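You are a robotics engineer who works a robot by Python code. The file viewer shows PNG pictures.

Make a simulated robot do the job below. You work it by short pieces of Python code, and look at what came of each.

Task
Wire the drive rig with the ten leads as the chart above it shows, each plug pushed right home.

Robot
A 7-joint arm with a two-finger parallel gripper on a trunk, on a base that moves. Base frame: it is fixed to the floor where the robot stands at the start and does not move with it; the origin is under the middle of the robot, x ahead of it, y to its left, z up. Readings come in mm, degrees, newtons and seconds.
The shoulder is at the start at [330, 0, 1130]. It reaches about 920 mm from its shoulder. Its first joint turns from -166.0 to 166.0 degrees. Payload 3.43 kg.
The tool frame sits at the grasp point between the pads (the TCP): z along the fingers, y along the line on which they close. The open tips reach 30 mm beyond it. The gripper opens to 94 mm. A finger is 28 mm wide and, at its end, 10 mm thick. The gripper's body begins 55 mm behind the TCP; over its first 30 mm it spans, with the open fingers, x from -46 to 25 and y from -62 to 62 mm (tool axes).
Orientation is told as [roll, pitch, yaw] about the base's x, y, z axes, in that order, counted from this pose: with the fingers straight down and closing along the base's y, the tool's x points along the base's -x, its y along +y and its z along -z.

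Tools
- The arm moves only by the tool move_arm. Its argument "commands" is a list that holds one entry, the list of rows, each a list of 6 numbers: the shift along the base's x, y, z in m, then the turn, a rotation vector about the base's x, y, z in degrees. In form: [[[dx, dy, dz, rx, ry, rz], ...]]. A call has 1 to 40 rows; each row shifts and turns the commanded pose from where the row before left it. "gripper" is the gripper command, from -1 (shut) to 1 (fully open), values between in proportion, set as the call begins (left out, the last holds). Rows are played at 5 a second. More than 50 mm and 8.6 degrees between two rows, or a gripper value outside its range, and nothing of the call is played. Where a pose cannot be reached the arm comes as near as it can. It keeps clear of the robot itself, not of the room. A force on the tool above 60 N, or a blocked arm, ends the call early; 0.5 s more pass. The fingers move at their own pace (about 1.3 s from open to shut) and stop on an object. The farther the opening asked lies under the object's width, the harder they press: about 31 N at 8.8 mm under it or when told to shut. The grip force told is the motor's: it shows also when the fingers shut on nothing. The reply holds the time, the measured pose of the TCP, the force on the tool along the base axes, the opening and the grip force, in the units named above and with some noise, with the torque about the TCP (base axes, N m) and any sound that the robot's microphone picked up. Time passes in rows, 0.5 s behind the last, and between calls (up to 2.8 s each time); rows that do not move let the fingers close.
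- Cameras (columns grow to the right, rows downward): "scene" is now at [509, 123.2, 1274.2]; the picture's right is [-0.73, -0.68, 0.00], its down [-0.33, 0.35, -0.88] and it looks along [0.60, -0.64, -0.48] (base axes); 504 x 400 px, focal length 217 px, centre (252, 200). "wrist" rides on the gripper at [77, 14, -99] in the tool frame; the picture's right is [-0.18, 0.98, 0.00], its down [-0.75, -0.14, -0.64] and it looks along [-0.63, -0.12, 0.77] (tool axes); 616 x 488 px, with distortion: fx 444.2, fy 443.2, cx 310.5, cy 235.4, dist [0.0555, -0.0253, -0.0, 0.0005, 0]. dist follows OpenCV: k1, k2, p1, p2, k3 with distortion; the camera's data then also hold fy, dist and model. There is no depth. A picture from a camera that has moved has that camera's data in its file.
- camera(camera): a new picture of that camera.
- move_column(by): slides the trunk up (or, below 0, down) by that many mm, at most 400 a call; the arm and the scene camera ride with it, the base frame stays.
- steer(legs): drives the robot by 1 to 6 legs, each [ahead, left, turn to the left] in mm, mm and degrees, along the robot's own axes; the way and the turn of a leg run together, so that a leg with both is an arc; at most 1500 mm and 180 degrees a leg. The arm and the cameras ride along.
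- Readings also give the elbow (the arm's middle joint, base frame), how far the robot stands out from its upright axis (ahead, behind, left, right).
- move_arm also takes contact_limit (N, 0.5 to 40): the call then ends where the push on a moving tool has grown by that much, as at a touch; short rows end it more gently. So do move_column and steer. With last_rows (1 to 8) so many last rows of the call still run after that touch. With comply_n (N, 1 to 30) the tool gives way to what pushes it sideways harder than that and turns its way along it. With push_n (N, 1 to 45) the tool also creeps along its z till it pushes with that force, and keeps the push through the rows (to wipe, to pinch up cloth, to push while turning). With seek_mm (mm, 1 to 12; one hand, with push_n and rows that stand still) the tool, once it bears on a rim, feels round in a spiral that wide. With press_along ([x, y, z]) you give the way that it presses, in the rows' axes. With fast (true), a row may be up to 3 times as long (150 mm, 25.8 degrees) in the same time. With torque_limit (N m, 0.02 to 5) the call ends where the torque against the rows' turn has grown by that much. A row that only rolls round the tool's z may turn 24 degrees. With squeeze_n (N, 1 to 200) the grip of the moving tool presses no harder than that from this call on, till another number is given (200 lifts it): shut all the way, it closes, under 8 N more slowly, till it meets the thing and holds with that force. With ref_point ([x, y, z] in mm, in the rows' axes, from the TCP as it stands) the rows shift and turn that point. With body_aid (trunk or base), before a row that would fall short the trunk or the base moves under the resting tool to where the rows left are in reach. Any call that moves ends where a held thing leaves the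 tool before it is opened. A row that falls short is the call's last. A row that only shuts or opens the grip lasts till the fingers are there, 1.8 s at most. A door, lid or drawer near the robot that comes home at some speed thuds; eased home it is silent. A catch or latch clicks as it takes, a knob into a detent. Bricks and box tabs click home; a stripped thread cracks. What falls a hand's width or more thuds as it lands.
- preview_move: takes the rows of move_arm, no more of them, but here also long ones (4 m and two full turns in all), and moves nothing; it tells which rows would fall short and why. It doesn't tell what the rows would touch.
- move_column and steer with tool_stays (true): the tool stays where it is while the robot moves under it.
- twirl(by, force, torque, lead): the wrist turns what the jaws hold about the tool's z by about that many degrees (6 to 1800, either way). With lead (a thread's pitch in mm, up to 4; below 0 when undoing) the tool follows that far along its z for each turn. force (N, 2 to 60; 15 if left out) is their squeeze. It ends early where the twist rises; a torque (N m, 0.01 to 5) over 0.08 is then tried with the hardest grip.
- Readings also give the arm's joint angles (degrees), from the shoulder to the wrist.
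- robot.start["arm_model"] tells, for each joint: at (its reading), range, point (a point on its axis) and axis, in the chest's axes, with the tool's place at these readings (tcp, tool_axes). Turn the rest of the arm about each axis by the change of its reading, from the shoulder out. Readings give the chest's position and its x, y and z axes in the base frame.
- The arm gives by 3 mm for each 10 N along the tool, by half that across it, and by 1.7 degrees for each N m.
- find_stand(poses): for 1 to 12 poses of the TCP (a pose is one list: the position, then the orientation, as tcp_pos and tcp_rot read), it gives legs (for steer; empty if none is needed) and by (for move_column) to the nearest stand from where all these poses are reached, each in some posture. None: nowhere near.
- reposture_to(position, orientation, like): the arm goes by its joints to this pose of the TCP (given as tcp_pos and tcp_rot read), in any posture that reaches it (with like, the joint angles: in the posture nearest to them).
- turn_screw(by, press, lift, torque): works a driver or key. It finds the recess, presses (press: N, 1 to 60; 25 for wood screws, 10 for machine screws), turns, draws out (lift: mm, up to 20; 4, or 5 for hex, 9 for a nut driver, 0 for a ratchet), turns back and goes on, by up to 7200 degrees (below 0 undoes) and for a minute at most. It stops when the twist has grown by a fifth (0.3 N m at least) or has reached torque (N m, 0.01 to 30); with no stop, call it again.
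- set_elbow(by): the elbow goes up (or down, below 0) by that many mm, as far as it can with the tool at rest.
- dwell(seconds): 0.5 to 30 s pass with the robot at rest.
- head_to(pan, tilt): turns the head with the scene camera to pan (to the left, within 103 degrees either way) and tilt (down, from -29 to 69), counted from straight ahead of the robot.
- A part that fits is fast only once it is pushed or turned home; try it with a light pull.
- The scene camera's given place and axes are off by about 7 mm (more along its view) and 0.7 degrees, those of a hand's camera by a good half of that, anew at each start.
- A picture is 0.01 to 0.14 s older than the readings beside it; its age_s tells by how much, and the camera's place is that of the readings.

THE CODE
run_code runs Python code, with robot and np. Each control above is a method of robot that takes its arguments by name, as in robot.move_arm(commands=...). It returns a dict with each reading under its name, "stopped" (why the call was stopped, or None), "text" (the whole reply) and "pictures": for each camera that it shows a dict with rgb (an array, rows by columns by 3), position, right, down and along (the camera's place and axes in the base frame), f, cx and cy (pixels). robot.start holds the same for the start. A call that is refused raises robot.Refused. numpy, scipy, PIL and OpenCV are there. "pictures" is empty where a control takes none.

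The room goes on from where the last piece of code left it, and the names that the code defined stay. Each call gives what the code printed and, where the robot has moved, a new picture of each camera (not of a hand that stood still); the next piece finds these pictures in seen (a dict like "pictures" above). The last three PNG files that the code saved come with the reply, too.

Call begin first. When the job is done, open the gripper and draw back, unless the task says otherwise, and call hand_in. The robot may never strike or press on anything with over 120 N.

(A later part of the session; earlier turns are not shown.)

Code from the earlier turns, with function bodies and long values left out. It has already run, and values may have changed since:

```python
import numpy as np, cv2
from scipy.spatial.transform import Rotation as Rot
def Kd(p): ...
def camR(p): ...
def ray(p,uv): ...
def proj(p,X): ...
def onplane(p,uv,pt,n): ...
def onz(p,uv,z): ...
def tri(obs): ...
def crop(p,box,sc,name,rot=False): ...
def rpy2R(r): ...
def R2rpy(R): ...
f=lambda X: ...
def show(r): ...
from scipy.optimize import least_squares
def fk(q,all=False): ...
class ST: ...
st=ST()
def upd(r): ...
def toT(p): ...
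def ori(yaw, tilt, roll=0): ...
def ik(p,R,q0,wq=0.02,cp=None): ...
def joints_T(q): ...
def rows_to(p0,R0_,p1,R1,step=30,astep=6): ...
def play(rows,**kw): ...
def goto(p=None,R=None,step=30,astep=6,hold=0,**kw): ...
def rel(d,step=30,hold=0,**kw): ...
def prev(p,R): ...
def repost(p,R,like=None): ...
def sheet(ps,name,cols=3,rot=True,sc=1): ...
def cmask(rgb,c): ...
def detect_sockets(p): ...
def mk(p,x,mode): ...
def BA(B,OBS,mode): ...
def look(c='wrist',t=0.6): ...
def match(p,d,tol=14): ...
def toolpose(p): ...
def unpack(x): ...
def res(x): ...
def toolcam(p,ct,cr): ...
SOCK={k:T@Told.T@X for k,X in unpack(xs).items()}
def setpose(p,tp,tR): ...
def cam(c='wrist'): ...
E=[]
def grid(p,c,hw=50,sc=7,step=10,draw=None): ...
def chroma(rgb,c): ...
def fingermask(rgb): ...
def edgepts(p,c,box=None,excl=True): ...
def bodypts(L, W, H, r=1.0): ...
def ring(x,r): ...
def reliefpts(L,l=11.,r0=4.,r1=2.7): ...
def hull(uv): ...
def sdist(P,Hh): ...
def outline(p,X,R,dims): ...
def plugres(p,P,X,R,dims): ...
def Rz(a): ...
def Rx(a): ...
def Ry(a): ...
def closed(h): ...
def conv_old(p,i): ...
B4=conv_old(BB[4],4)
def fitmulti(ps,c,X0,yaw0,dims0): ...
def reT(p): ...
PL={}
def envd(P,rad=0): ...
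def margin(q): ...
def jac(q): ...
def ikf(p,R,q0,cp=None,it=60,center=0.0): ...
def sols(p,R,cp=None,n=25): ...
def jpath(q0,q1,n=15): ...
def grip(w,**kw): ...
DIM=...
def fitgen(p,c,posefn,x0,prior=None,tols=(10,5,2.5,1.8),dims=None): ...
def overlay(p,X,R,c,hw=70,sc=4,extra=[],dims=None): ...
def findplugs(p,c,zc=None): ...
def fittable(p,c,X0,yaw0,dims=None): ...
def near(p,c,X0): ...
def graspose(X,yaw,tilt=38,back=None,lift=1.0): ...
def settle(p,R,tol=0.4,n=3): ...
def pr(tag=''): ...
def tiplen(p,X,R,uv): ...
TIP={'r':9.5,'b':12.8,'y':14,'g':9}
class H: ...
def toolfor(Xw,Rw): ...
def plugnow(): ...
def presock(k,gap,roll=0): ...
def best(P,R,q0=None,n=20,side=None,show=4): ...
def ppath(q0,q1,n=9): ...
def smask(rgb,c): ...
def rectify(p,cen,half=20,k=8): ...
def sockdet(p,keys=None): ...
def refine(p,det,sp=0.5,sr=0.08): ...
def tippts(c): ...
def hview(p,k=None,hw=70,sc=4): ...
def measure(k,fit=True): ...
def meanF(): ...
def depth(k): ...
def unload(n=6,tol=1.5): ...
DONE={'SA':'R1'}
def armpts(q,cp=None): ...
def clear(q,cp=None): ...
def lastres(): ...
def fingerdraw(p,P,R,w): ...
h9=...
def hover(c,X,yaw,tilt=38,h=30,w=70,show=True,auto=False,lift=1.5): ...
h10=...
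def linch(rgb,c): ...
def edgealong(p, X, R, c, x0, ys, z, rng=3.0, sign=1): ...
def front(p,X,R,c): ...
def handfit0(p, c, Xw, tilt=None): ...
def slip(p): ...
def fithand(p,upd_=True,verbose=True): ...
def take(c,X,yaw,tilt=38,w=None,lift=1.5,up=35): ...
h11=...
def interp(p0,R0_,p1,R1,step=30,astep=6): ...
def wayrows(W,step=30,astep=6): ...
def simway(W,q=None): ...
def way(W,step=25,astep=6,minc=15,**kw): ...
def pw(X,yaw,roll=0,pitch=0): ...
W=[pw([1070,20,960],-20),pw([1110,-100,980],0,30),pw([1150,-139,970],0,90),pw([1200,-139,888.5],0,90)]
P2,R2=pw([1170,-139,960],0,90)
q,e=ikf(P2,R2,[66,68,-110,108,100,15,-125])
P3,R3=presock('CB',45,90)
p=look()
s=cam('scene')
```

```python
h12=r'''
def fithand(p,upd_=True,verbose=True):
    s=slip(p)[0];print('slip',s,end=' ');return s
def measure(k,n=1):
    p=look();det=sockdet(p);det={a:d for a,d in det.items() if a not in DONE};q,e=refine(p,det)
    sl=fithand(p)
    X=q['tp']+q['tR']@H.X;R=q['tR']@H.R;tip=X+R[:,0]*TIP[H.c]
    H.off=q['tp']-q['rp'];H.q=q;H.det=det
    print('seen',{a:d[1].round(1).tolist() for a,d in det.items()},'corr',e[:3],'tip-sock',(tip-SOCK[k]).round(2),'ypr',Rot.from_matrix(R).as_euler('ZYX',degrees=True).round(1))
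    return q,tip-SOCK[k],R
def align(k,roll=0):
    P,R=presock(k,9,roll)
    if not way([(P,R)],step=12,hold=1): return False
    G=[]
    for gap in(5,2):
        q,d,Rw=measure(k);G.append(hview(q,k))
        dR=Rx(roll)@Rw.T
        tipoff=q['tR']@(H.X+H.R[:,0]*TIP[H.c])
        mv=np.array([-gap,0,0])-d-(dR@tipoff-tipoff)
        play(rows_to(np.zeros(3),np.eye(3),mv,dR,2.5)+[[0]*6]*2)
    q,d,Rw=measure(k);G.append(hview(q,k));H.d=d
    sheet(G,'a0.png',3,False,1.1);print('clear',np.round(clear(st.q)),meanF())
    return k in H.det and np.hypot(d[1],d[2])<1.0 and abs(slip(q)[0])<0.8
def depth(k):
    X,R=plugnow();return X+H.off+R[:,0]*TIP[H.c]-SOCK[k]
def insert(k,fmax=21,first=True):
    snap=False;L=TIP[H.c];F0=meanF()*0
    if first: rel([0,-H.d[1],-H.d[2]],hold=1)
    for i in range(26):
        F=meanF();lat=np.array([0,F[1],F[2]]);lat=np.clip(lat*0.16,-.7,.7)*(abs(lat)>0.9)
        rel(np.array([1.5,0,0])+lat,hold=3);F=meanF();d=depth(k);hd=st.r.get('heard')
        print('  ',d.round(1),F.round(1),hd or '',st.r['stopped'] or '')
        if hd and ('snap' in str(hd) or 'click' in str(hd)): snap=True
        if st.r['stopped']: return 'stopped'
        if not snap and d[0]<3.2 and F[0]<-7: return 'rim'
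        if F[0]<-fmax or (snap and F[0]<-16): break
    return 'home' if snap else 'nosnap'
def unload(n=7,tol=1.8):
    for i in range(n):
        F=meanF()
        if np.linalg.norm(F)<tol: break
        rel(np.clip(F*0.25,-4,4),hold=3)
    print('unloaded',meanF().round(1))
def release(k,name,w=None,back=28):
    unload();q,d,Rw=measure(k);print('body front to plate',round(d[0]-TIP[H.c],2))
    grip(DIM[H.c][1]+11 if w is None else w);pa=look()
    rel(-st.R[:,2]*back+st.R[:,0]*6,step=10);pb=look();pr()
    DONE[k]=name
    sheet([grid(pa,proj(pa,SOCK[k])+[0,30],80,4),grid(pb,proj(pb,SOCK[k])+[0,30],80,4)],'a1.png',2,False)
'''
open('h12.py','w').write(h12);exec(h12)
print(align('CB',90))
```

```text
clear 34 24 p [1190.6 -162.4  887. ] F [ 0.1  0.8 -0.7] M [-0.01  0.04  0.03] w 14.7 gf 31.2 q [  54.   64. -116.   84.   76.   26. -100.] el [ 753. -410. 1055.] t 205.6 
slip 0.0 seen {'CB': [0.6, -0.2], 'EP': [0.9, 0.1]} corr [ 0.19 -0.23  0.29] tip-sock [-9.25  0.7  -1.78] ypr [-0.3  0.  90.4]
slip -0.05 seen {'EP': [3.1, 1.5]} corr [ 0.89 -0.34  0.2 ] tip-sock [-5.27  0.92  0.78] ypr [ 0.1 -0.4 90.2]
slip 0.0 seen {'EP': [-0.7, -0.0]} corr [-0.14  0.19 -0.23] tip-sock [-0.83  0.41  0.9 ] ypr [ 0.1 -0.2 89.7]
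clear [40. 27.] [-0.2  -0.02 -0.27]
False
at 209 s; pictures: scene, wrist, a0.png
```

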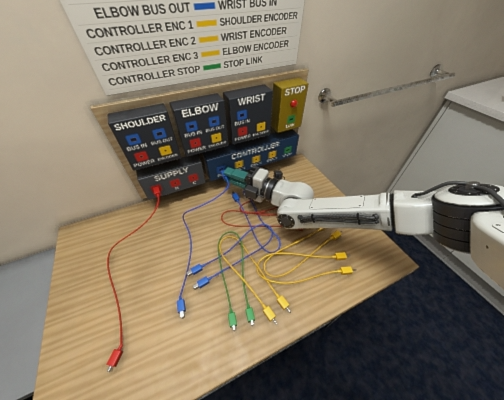

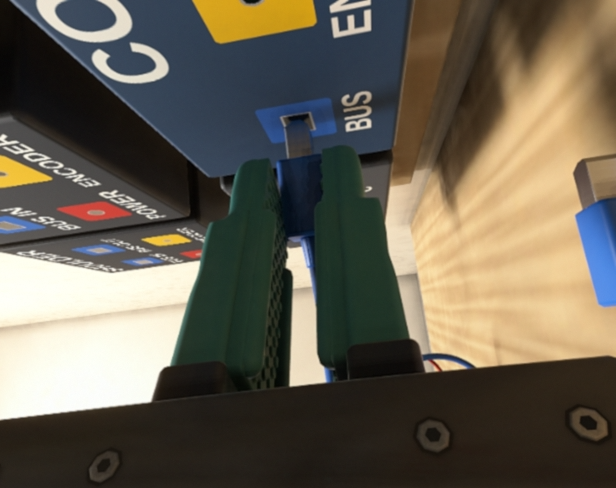

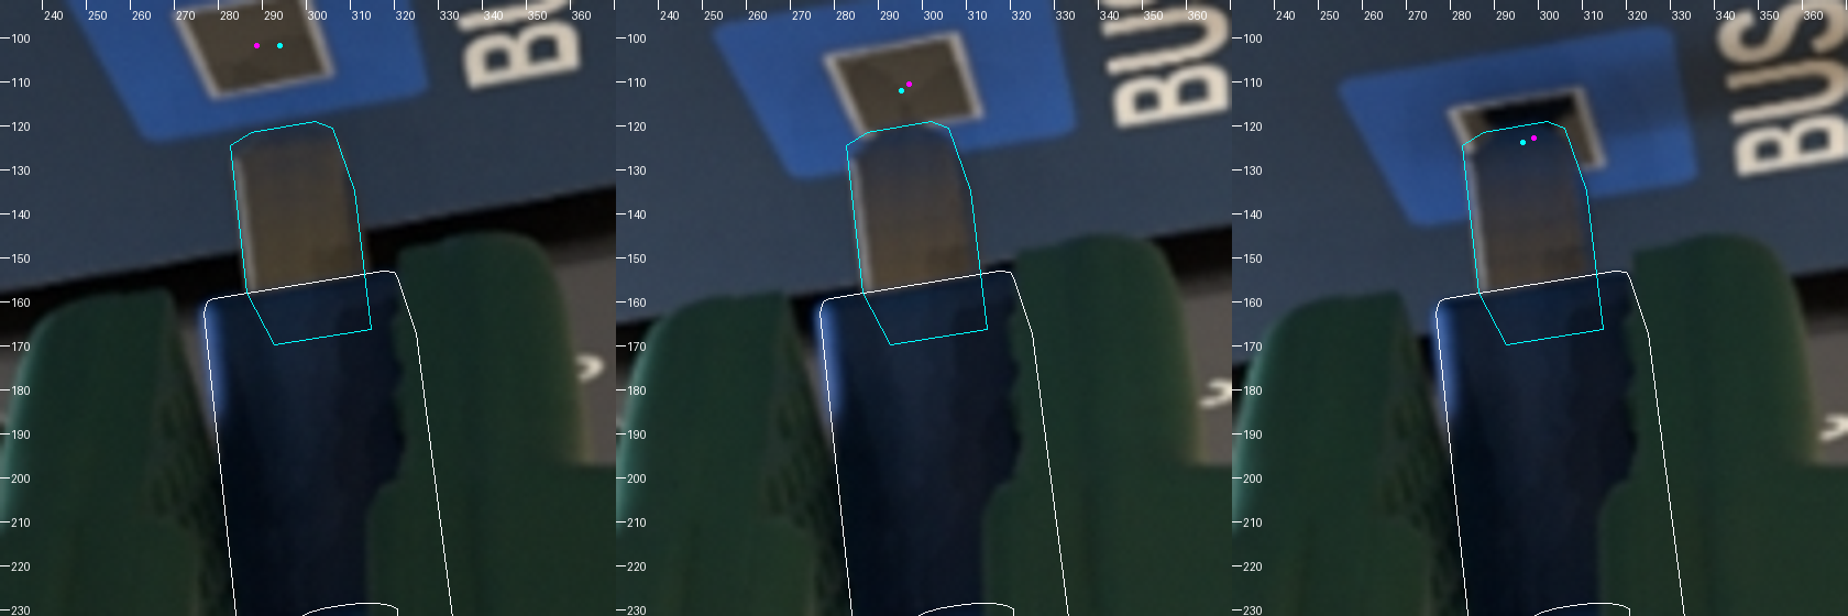

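```python
print(insert('CB',first=False));pr(str(clear(st.q)))
p=look();sheet([hview(p,'CB')],'a0.png',1,False,1.3)
```

```text
[ 0.1 -0.8 -0.8] [ 0.2 -0.  -0.3]  
   [ 0.7 -0.9 -0.4] [-0.4 -0.6 -0.1]  
   [ 1.1 -0.5 -0.8] [-4.  -0.9  0.4]  
   [ 2.5  0.6 -0.5] [-6.8 -0.4 -0.2]  
   [ 2.6  0.7 -0.6] [-10.7  -1.4   0.4]  
rim
(np.float64(40.41123502320215), np.float64(26.36170239167575)) p [1202.8 -163.2  888.3] F [-10.8  -1.    0.4] M [-0.   -0.05  0.11] w 14.7 gf 30.6 q [  52.   66. -117.   81.   75.   28.  -96.] el [ 768. -403. 1063.] t 213.9
at 215 s; pictures: scene, wrist, a0.png
```

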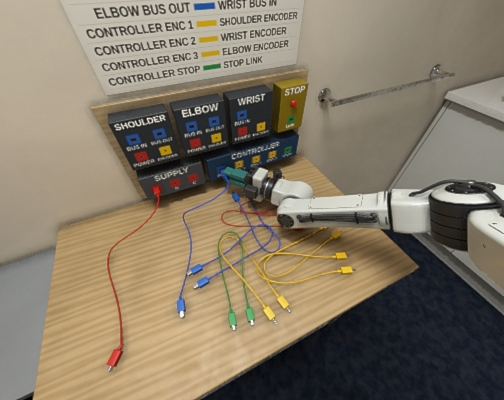

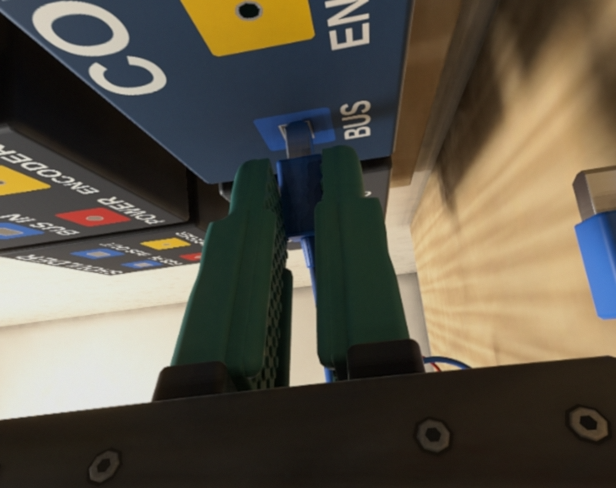

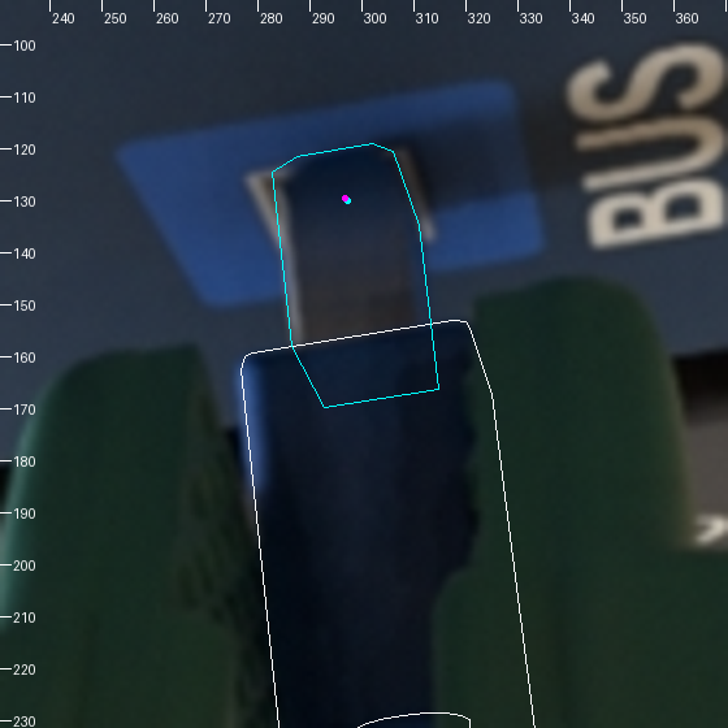

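```python
def gam(p,g=0.55):
    q=dict(p);q['rgb']=(255*(p['rgb']/255.)**g).astype(np.uint8);return q
pc=p
det=sockdet(p);print({k:v[1] for k,v in det.items()});q,e=refine(p,det);print(e, q['tp']+q['tR']@(H.X+H.R[:,0]*TIP['b'])-SOCK['CB'])
rel([-4.5,0,0],hold=3);print(meanF());pd=look()
rel([-3,0,0],hold=3);print(meanF());pe=look()
sheet([grid(gam(x),(296,130),35,9) for x in(pc,pd,pe)],'a0.png',3,False)
sheet([grid(gam(x,.8),(570,225),80,5) for x in(pc,pe)],'a1.png',2,False)
```

```text
{'EP': array([1.92, 0.98])}
[ 0.47 -0.18  0.09 -0.    0.02  0.02] [ 2.05  0.32 -0.06]
[-1.26 -0.12 -0.21]
[-0.02 -0.18  0.09]
at 218 s; pictures: scene, wrist, a0.png, a1.png
```

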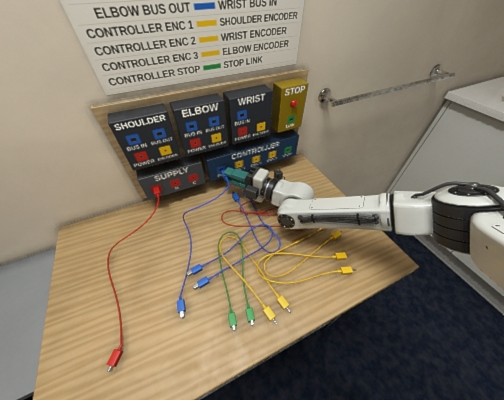

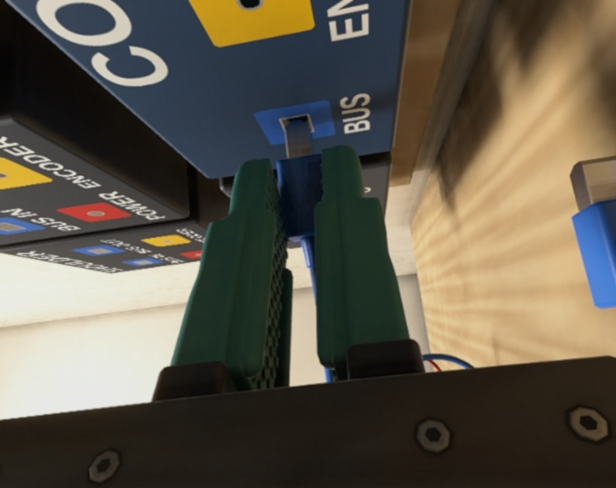

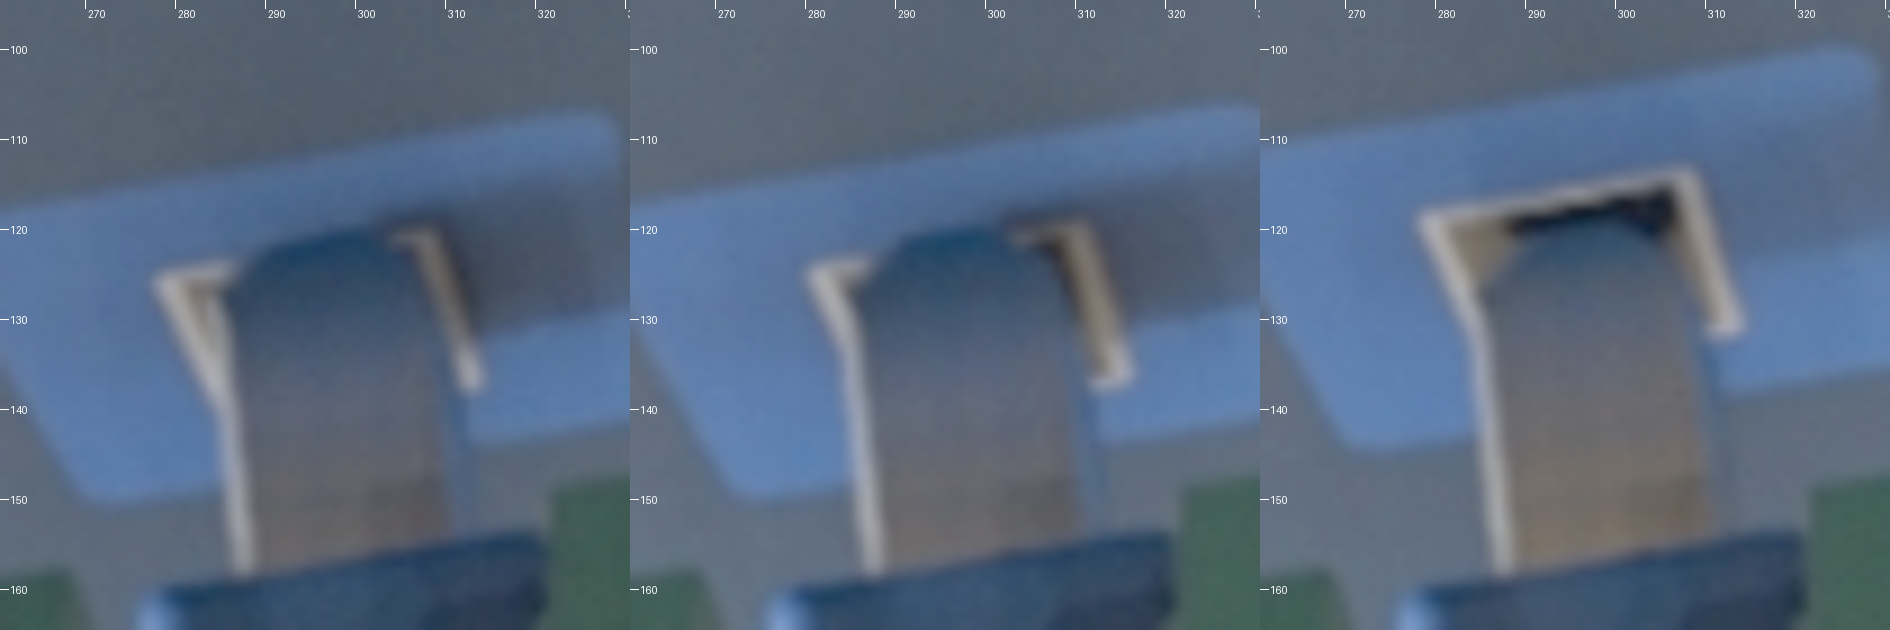

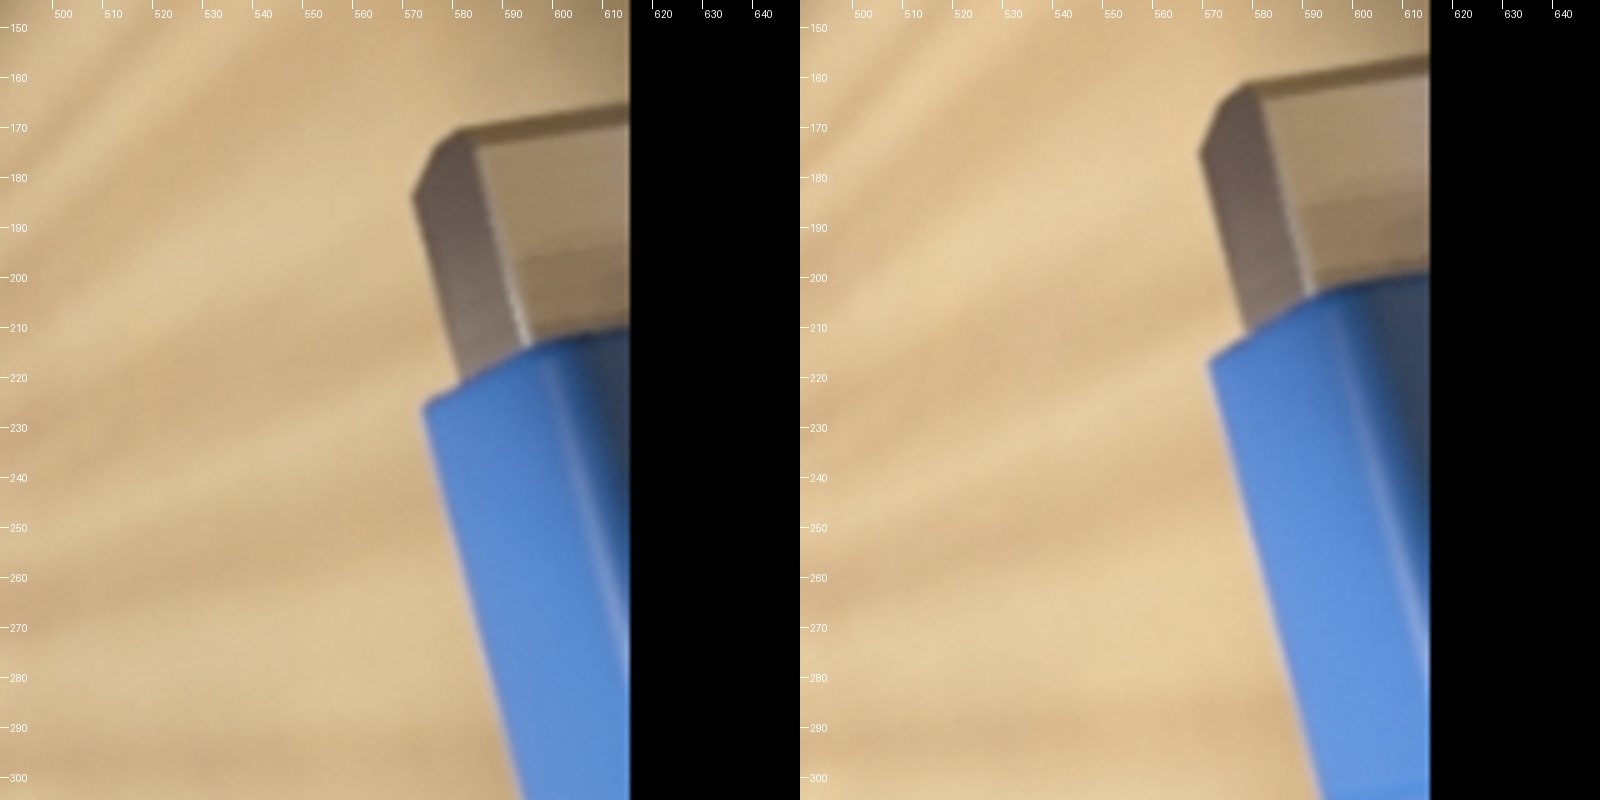

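```python
rel([4.5,0.8,0.2],hold=3);print(depth('CB'),meanF(),st.M)
G=[]
for i in range(8):
    rel([0,0.5,0],hold=3);F=meanF();p=cam();G.append(grid(gam(p),(296,130),30,7));print(i,depth('CB'),F,st.M)
    if F[0]>-1.5 or F[1]<-3.5: break
sheet(G,'a0.png',4,False)
```

```text
[ 2.99 -0.72 -0.69] [-4.83 -1.28  0.16] [0.01 0.   0.08]
0 [ 2.95 -0.3  -0.69] [-5.94 -1.86  0.09] [-0.01 -0.03  0.05]
1 [2.23 0.5  0.34] [-0.73  0.21 -1.19] [-0.1   0.15  0.06]
at 221 s; pictures: scene, wrist, a0.png
```

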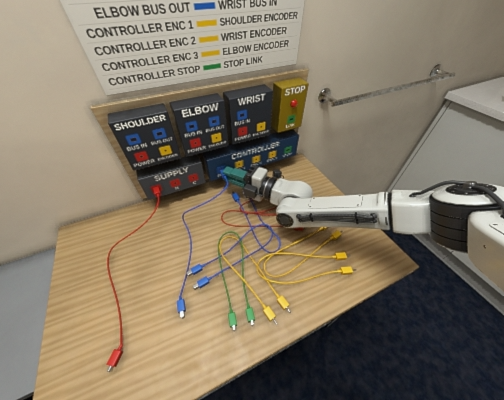

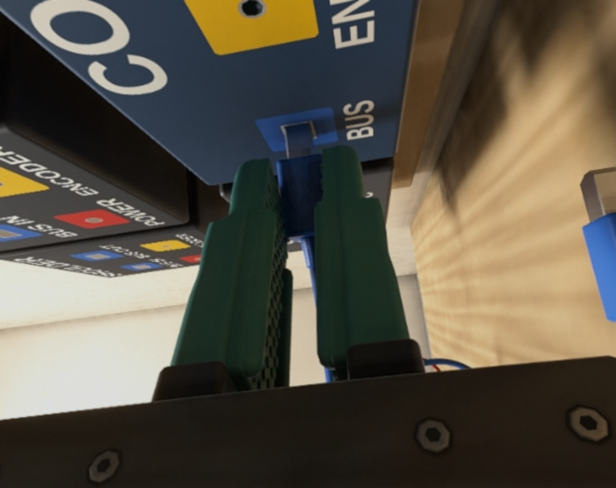

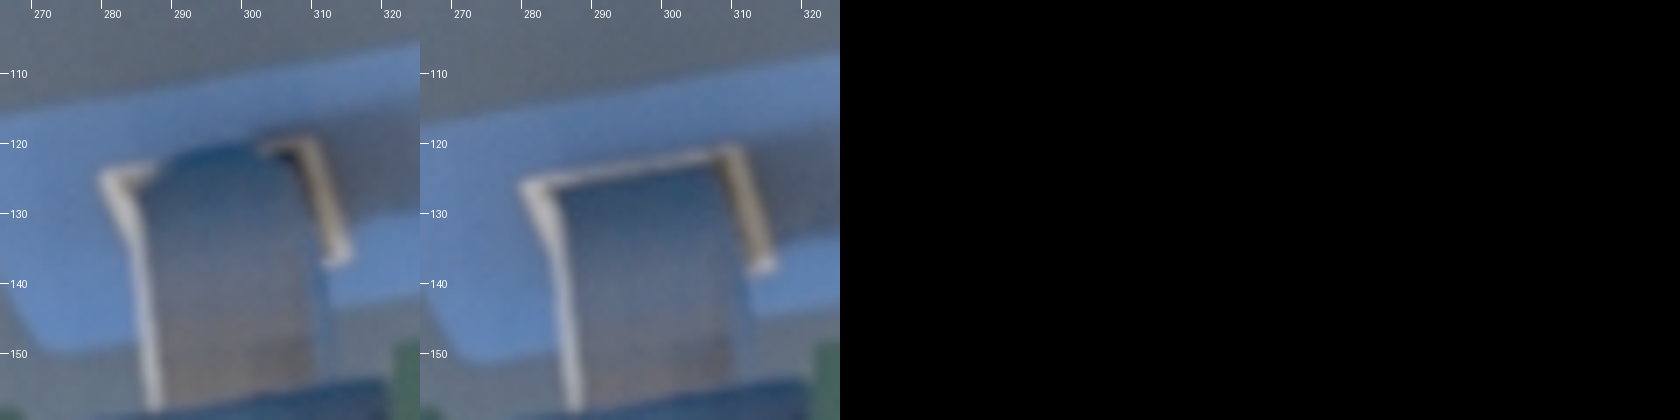

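```python
res_=insert('CB',first=False);print(res_);pr(str(clear(st.q)))
if res_=='home': release('CB','B1')
```

```text
[2.7 0.7 0.3] [-2.1  1.6 -2.6]  
   [5.5 1.8 0.2] [-2.9  1.5 -2.3]  
   [5.3 3.7 0.2] [-4.   1.6 -2.5]  
   [7.4 2.7 0.3] [-3.3  0.7 -0.8]  
   [8.2 2.2 0.8] [-5.2  0.7 -0.2]  
   [8.5 2.2 0.8] [-6.9  0.6 -0.1]  
   [9.8 1.7 0.3] [-9.3 -0.5 -0.2]  
   [12.1  2.1  0.2] [-9.4 -0.8 -0.3]  
   [12.8  1.5  0.1] [-9.5 -0.3 -1.9] snap 
   [13.6  2.1  0.9] [-9.6 -0.6 -0.7]  
   [13.7  2.1  1. ] [-13.7  -0.1   0.1]  
   [13.7  2.2  1. ] [-15.8  -0.3   0.5]  
   [13.9  2.2  1. ] [-19.1  -2.    0.7]  
home
(np.float64(41.06585089694045), np.float64(24.68875270604167)) p [1214.3 -162.4  889.7] F [-18.2  -1.3   0.4] M [ 0.   -0.04  0.48] w 14.7 gf 31.2 q [  48.   67. -118.   77.   74.   31.  -92.] el [ 779. -393. 1069.] t 232.4 
unloaded [-0.4  0.3  1.4]
slip -0.2 seen {'E1': [0.4, 0.4], 'SE': [0.7, 0.6], 'EP': [0.8, 0.6]} corr [ 0.1  -0.27 -0.35] tip-sock [14.18  1.61  0.37] ypr [ 0.3 -0.4 89.8]
body front to plate 0.58
 p [1197.6 -182.3  887.1] F [-1.1  0.3 -0.5] M [-0.01  0.02  0.02] w 26.2 gf 0.1 q [  53.   67. -119.   81.   73.   30.  -94.] el [ 762. -414. 1069.] t 241.4
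at 241 s; pictures: scene, wrist, a1.png
```

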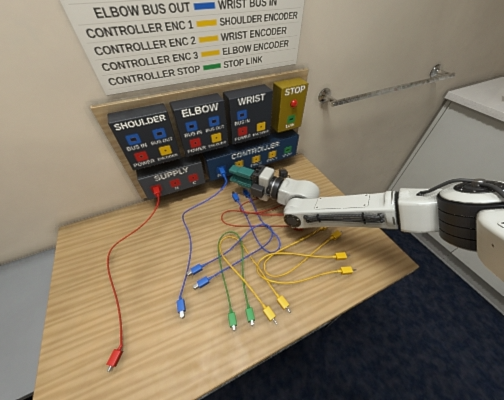

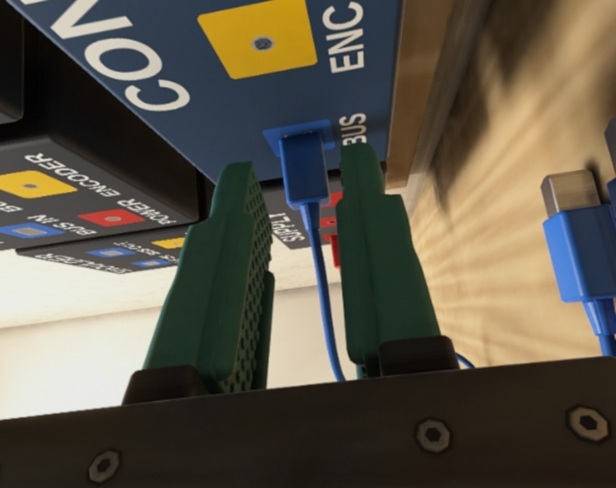

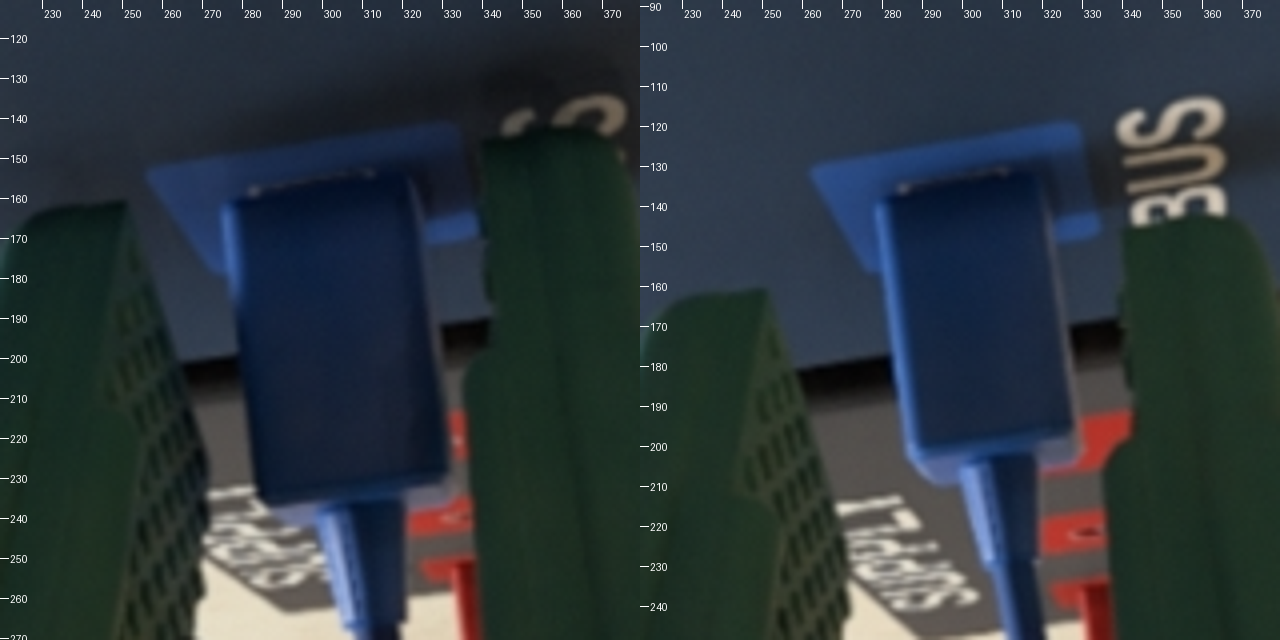

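```python
pb=H.q;ps=cam()
Ps=[E[0],E[1],E[2],B4,ps]
x=np.array([1201,-199,808.3,1,25.6,15,14]);EP_=[edgepts(p,'b') for p in Ps]
for tol in(6,3,2):
    f_=lambda p,P,x:plugres(p,P,x[:3],Rz(x[3]),list(x[4:7])+[10,3.8,2.5])-0.6
    PP=[P[abs(f_(p,P,x))<tol] for p,P in zip(Ps,EP_)]
    s=least_squares(lambda x:np.concatenate([f_(p,P,x) for p,P in zip(Ps,PP)]),x,loss='soft_l1',f_scale=.5);x=s.x
print(x,x[2]-x[6]/2,np.sqrt(np.mean(s.fun**2)))
sheet([overlay(ps,x[:3],Rz(x[3]),'b',80,5,dims=list(x[4:7])+[10,3.8,2.5])],'a0.png',1,False)
way([(st.p-st.R[:,2]*40+[0,0,30],st.R),(st.p+[-90,-60,130],st.R)])
Pp,Rp=np.array([1050,-330,1060]),ori(0,50)
S=best(Pp,Rp,side=1);print(jpath(st.q,S[0],7).round(0))
```

```text
[1200.5  -199.06  808.28    1.17   25.1    14.61   14.61] 800.9756075057163 0.844989082726213
clear 69 55 p [1163.7 -207.   918.1] F [ 0.9 -0.1 -0.3] M [-0.01 -0.   -0.01] w 26.2 gf 0.1 q [  62.   70. -119.   92.   75.   26.  -98.] el [ 726. -452. 1085.] t 242.5 
clear 165 141 p [1108.7 -242.  1017.3] F [-1.3 -0.7 -0.2] M [ 0.02  0.01 -0.01] w 26.2 gf 0.0 q [  77.   76. -112.  113.   83.   14. -105.] el [ 648. -504. 1130.] t 243.9 
[  80.   89.  -98.  129.   50.  -61. -120.] 117 [278. 185.]
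[  80.   84.  -95.  129.   49.  -65. -123.] 118 [279. 185.]
[  80.   84.  -95.  129.   49.  -65. -123.] 118 [279. 185.]
[  78.   87.  -86.  109. -114.   61.   36.] 151 [270. 185.]
[[1109. -244. 1019.  165.  142.]
 [1098. -232. 1018.  205.  140.]
 [1087. -233. 1015.  232.  142.]
 [1077. -245. 1015.  235.  145.]
 [1068. -267. 1021.  245.  151.]
 [1059. -296. 1035.  258.  163.]
 [1050. -330. 1060.  278.  185.]]
at 244 s; pictures: scene, wrist, a0.png
```

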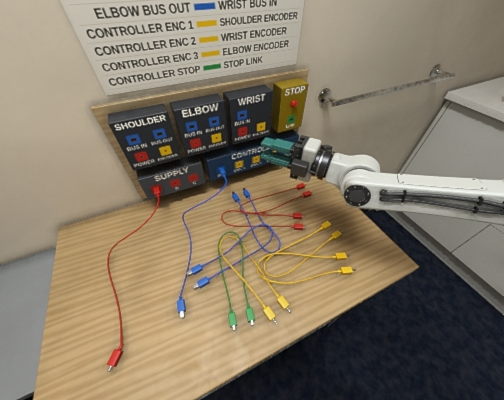

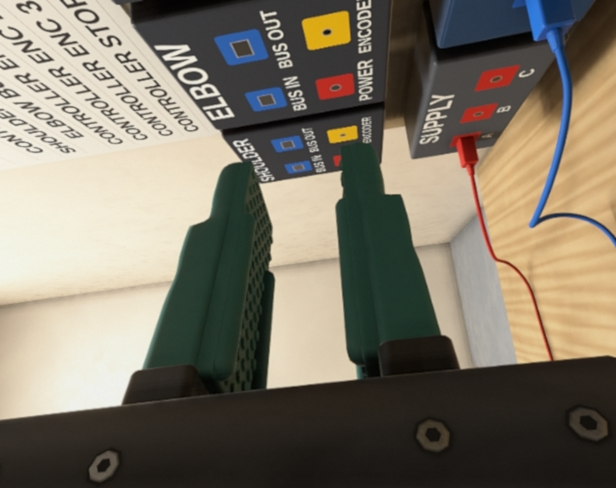

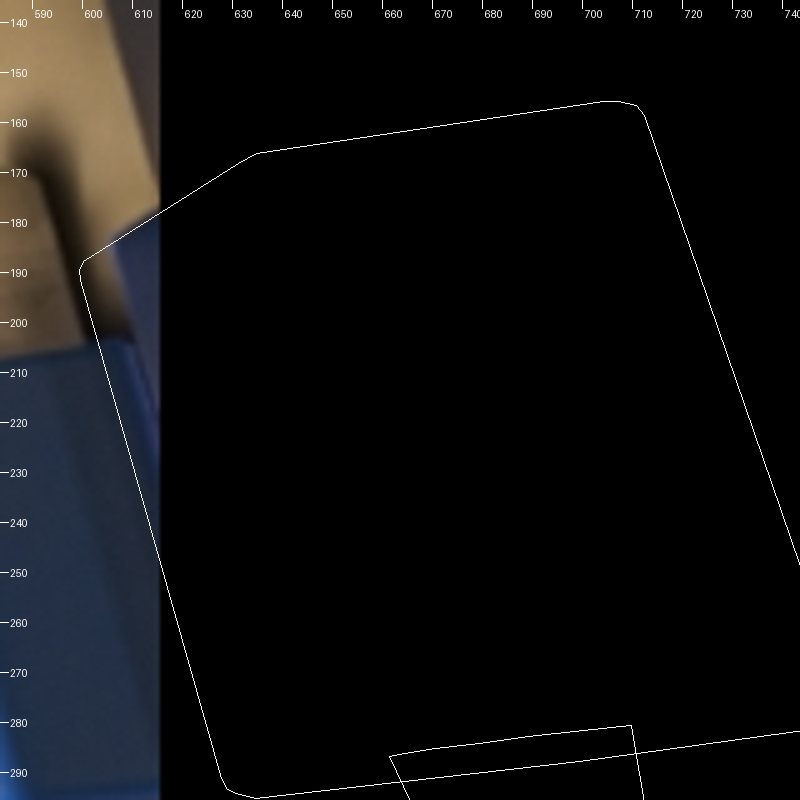

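```python
ZT=801.3;DIM['b'][:3]=[25.3,15,15];DIM['g'][:3]=[25.3,15,15]
h13=r'''
def jclear(q0,q1):
    J=jpath(q0,q1,15);tipz=[]
    for t in np.linspace(0,1,15):
        a,b=fk(q0+t*(q1-q0));a=st.cR@a+st.cp;b=st.cR@b;tipz.append(a+b[:,2]*45)
    tipz=np.array(tipz)
    return J[:,3].min(),J[:,4].min(),envd(tipz).min(),tipz[:,2].min(),tipz[:,0].max(),tipz[:,2].max()
def goover(c,X,yaw,tilt=38,h=150,side=None,pick=0,n=20,go=True):
    P,R=graspose(X,yaw,tilt)
    S=best(P,R,n=n,side=side)
    qq=S[pick]
    for a,b in interp(P,R,P+[0,0,h],R): qq,e=ikf(a,b,qq)
    jc=jclear(st.q,qq);print('hover q',qq.round(0),round(e,2),'path',np.round(jc))
    if go and e<0.5 and jc[0]>40 and jc[1]>40 and jc[2]>45 and jc[3]>915:
        repost(P+[0,0,h],R,qq);pr();grip(94);return True
    print('not moved');return False
'''
open('h13.py','w').write(h13);exec(h13)
import inspect
repost(Pp,Rp,S[0]);pr()
X,yaw=PL['R3a']
if goover('r',X,yaw,side=1):
    p=look();print(findplugs(p,'r'))
```

```text
p [1050.5 -329.8 1060.8] F [0.3 0.5 0.9] M [ 0.   -0.01  0.01] w 26.2 gf 0.0 q [  80.   88.  -98.  129.   50.  -61. -120.] el [ 636. -523. 1214.] t 246.5 
[  33.   77. -124.   72.   54.  -96.  -33.] 224 [66. 29.]
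[  33.   77. -124.   72.   54.  -96.  -33.] 224 [66. 29.]
[ 10.  37. -22.  53. -38. -97. -82.] 295 [51. 29.]
hover q [  38.   93. -119.   89.   64. -104.  -34.] 0.0 path [  66.   74.  126.  926. 1107. 1025.]
 p [1108.4 -352.8  979.8] F [ 0.2 -0.5  0.3] M [-0.    0.01  0.01] w 26.2 gf 0.0 q [  39.   91. -116.   89.   62. -107.  -35.] el [ 844. -369. 1221.] t 248.9 
[(array([1099.2 , -395.01,  806.8 ]), np.float64(-92.25971770520425), [np.int64(0), np.int64(5)]), (array([1138.87, -397.01,  806.8 ]), np.float64(-92.5448812439539), [np.int64(0), np.int64(5)]), (array([1022.52, -313.11,  806.8 ]), np.float64(-144.9083483317181), [np.int64(0), np.int64(0)])]
at 251 s; pictures: scene, wrist
```

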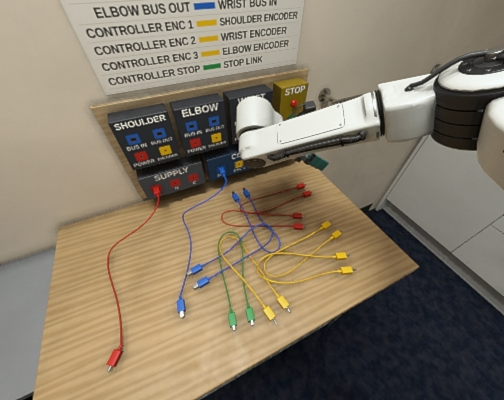

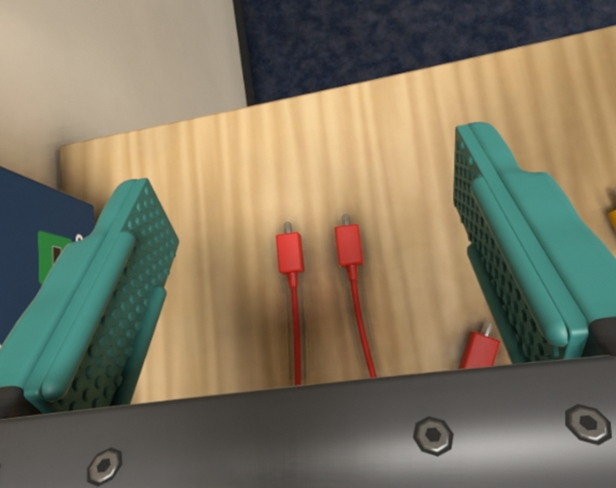

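```python
exec(h9[:h9.index('def take')].replace('lift=1.5','lift=0.8'));exec(h10[h10.index('def take'):].replace('lift=1.5','lift=0.8'))
X,yaw=hover('r',np.array([1099.2,-395,806.8]),-92.3,show=False);print(clear(st.q))
take('r',X,yaw);print(clear(st.q))
W=[pw([1090,-330,960],-80),pw([1110,-180,990],-35),pw([1160,-48,950],0)];simway(W)
```

```text
plug [1098.7 -395.8  806.8] -92.6 0.37 257
(np.float64(72.69117220906378), np.float64(60.14207693201024))
plug [1099.9 -396.4  806.8] -92.3 0.35 209
down p [1099.3 -359.9  830.2] F [ 0.2 -0.3  0. ] M [-0.02 -0.04  0.  ] w 24.8 gf 0.2 q [  35.   78. -125.   75.   54.  -96.  -32.] el [ 843. -340. 1129.] t 257.9 
shut p [1101.1 -359.6  829.6] F [ 0.8 -0.2  1.3] M [ 0.01  0.01 -0.02] w 14.9 gf 31.3 q [  34.   78. -125.   75.   54.  -96.  -32.] el [ 843. -341. 1130.] t 260.3 
in hand [ 3.85 -0.55 41.72] edge 100
slip 0.0 (np.float64(73.01861629372365), np.float64(63.07029559016564))
  sim [1083. -295.  983.] [  39.   96. -120.  104.   61. -105.  -31.] clear [85. 85.] err 0.0
  sim [1081. -160. 1013.] [  39.   98. -119.  124.   37.  -94.  -49.] clear [142. 113.] err 0.0
  sim [1125.  -49.  973.] [  33.   95. -125.  115.   20.  -66.  -65.] clear [195. 126.] err 0.0
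   every row is in reach
at 262 s; pictures: scene, wrist, a0.png
```

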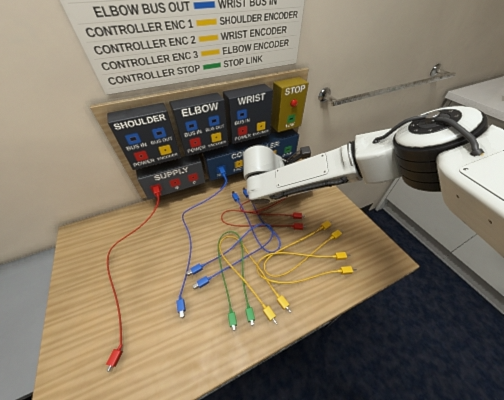

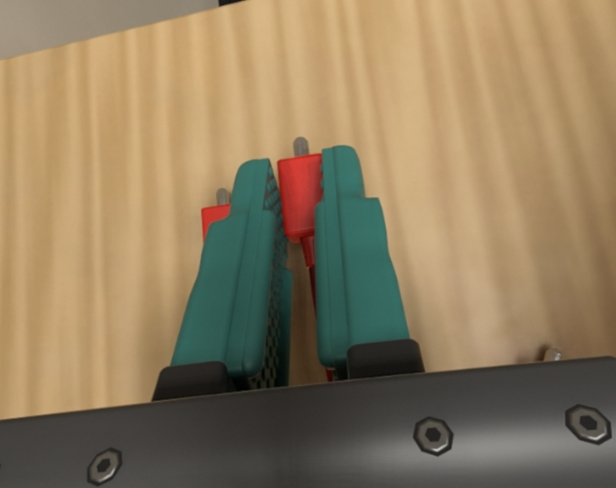

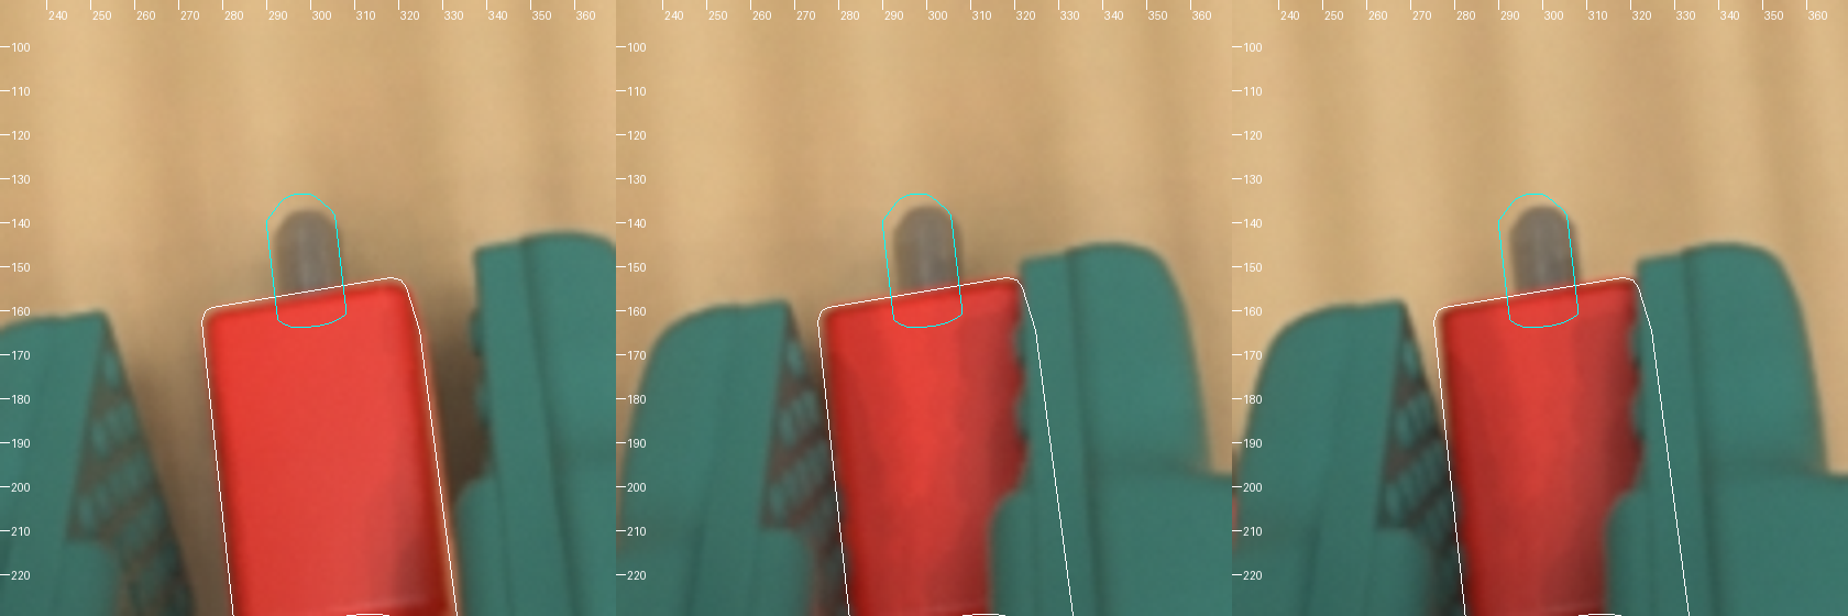

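```python
H.X[1]=-0.25;exec(h10[h10.index('def handfit0'):h10.index('def slip')].replace('-0.55','-0.35'))
W=[pw([1090,-330,960],-80),pw([1110,-180,990],-35),pw([1160,-48,950],0)]
G=[]
for w_ in W:
    if not way([w_],step=20): break
    G.append(look('scene'))
sheet([g['rgb'][110:380,60:400] for g in G],'a0.png',3,False,1.9)
```

```text
clear 123 106 p [1084.6 -297.4  984.5] F [ 0.5  0.5 -0.1] M [ 0.    0.   -0.01] w 14.9 gf 31.4 q [  39.   95. -119.  103.   60. -105.  -31.] el [ 843. -370. 1248.] t 263.9 
clear 233 156 p [1079.6 -157.9 1012.9] F [-0.5  0.  -0.2] M [0.01 0.03 0.01] w 14.9 gf 31.3 q [  37.  102. -123.  124.   39.  -90.  -45.] el [ 842. -358. 1290.] t 266.5 
clear 199 123 p [1125.8  -46.6  971.8] F [-0.5 -0.3 -0.8] M [ 0.04  0.   -0.04] w 14.9 gf 31.0 q [  31.   99. -128.  114.   20.  -63.  -61.] el [ 864. -327. 1266.] t 268.8
at 269 s; pictures: scene, wrist, a0.png
```

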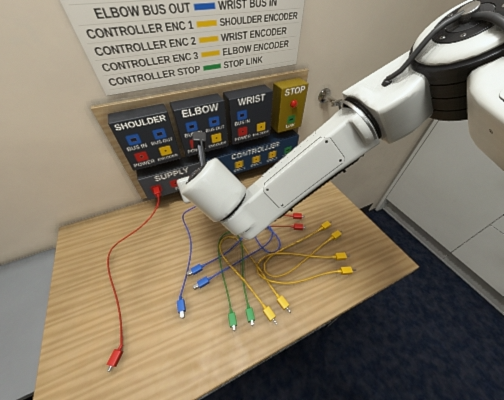

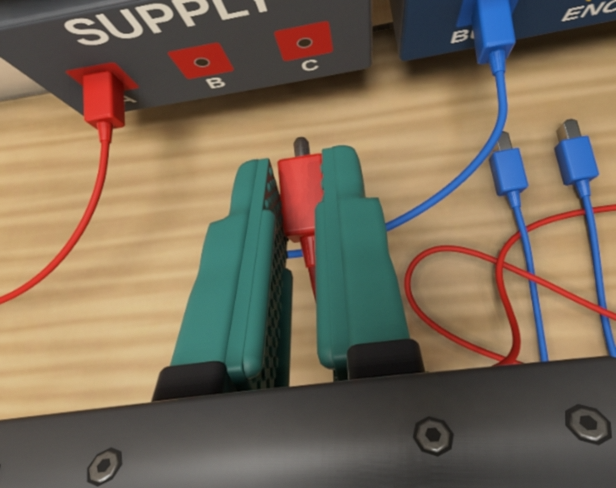

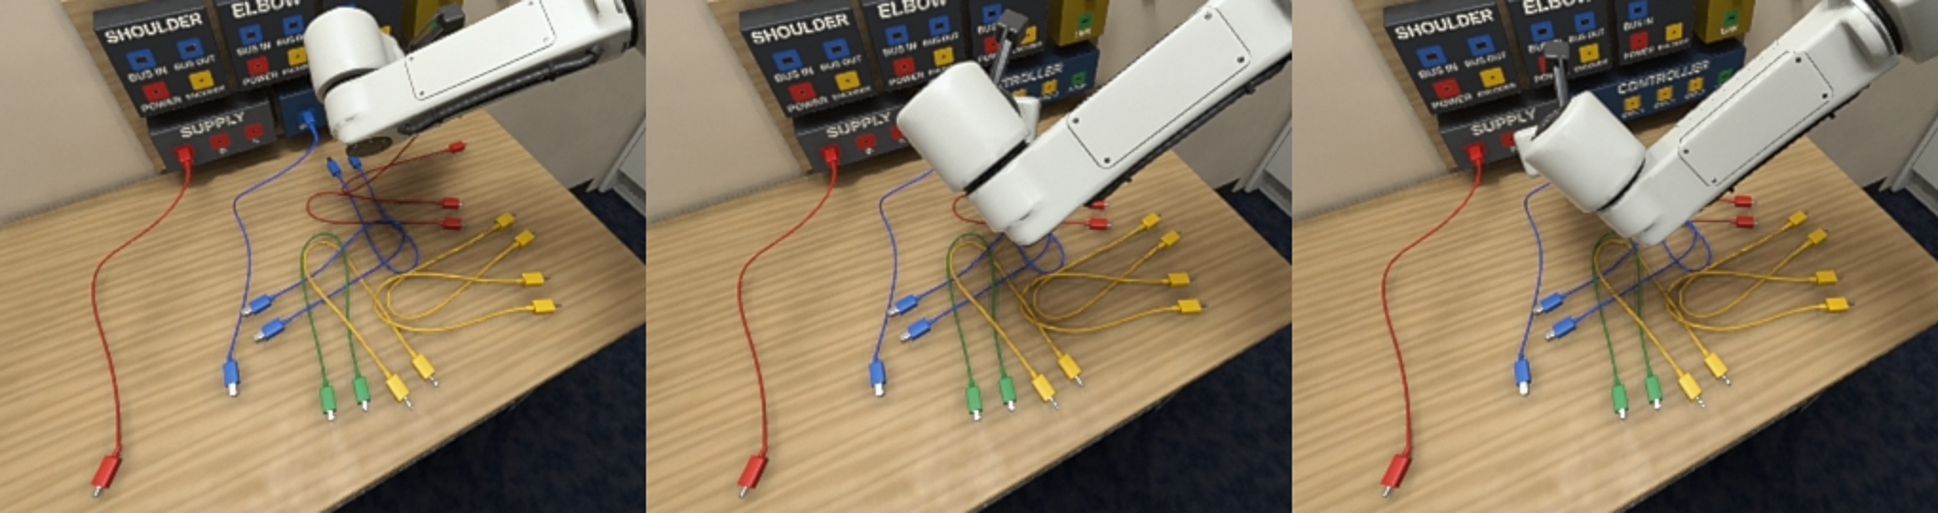

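```python
p=cam();crop(p,(400,120,616,380),4,'a2.png')
exec(h12.replace("for gap in(5,2):","for gap in((6,3.5) if H.c in 'ry' else (10,8)):").replace("presock(k,9,roll)","presock(k,10 if H.c in 'ry' else 13,roll)").replace("if first: rel([0,-H.d[1],-H.d[2]],hold=1)","if first: rel([-H.d[0]-2,-H.d[1],-H.d[2]],step=2,hold=1)"))
ok=align('SC');print(ok)
if ok:
    res_=insert('SC');print(res_)
    if res_=='home': release('SC','R3')
```

```text
clear 134 56 p [1193.5  -49.6  912. ] F [ 0.7 -0.3 -0.2] M [-0.03 -0.01 -0.02] w 14.9 gf 31.0 q [  28.   88. -128.   95.   17.  -54.  -66.] el [ 875. -306. 1192.] t 271.4 
slip 0.15 seen {'SB': [1.3, -2.1], 'SC': [0.6, -2.1]} corr [ 1.05 -0.3   0.14] tip-sock [-10.    -2.61   0.58] ypr [ 0.1 -0.4  0.2]
slip 0.1 seen {'SB': [0.3, -0.2], 'SC': [0.2, -0.1]} corr [ 0.06 -0.18  0.02] tip-sock [-6.03  0.01  0.16] ypr [ 0.1 -0.2 -0.3]
slip 0.1 seen {'SB': [0.0, -0.3], 'SC': [-0.1, -0.2]} corr [0.11 0.11 0.  ] tip-sock [-3.65  0.71  0.56] ypr [ 0.1  0.3 -0. ]
clear [136.  48.] [ 0.17 -0.32 -0.08]
True
   [ 0.7 -0.4 -1.2] [-0.1  0.1  0. ]  
   [ 1.6 -0.1 -0.4] [-0.8 -0.2  2.2]  
   [ 2.5  1.5 -0.7] [-2.6 -0.4  1.3]  
   [ 4.3  1.5 -0.7] [-3.5 -0.5  1.8]  
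   [ 4.6  1.4 -0.6] [-5.8 -1.   2.2]  
   [5.  0.4 0.9] [-6.3 -0.8  0.9]  
   [4.8 1.5 1.8] [-8.3 -0.8  1. ]  
   [ 5.6 -0.1  0.8] [-11.   -1.9   1.5]  
   [8.2 0.2 0.4] [-8.9 -0.7  1.1]  
   [ 9.1  0.9 -0. ] [-9.4 -1.   0.9] snap 
   [ 9.9  0.1 -0.4] [-9.  -0.3  1.2]  
   [10.2  0.2 -0.5] [-13.7  -1.3   1.9]  
   [10.1 -0.1 -0.6] [-17.3  -0.8   1.2]  
home
unloaded [-0.6  0.4 -1.9]
slip 0.15 seen {'SB': [-0.5, 0.0]} corr [-0.07  0.42  0.14] tip-sock [10.23  0.4  -0.04] ypr [-0.2  0.5  0.2]
body front to plate 0.93
 p [1196.3  -48.4  932.4] F [-0.1 -0.  -0.1] M [-0.    0.01 -0.02] w 27.0 gf 0.2 q [  28.   90. -127.   96.   20.  -55.  -68.] el [ 877. -309. 1209.] t 297.1
at 297 s; pictures: scene, wrist, a2.png, a0.png, a1.png
```

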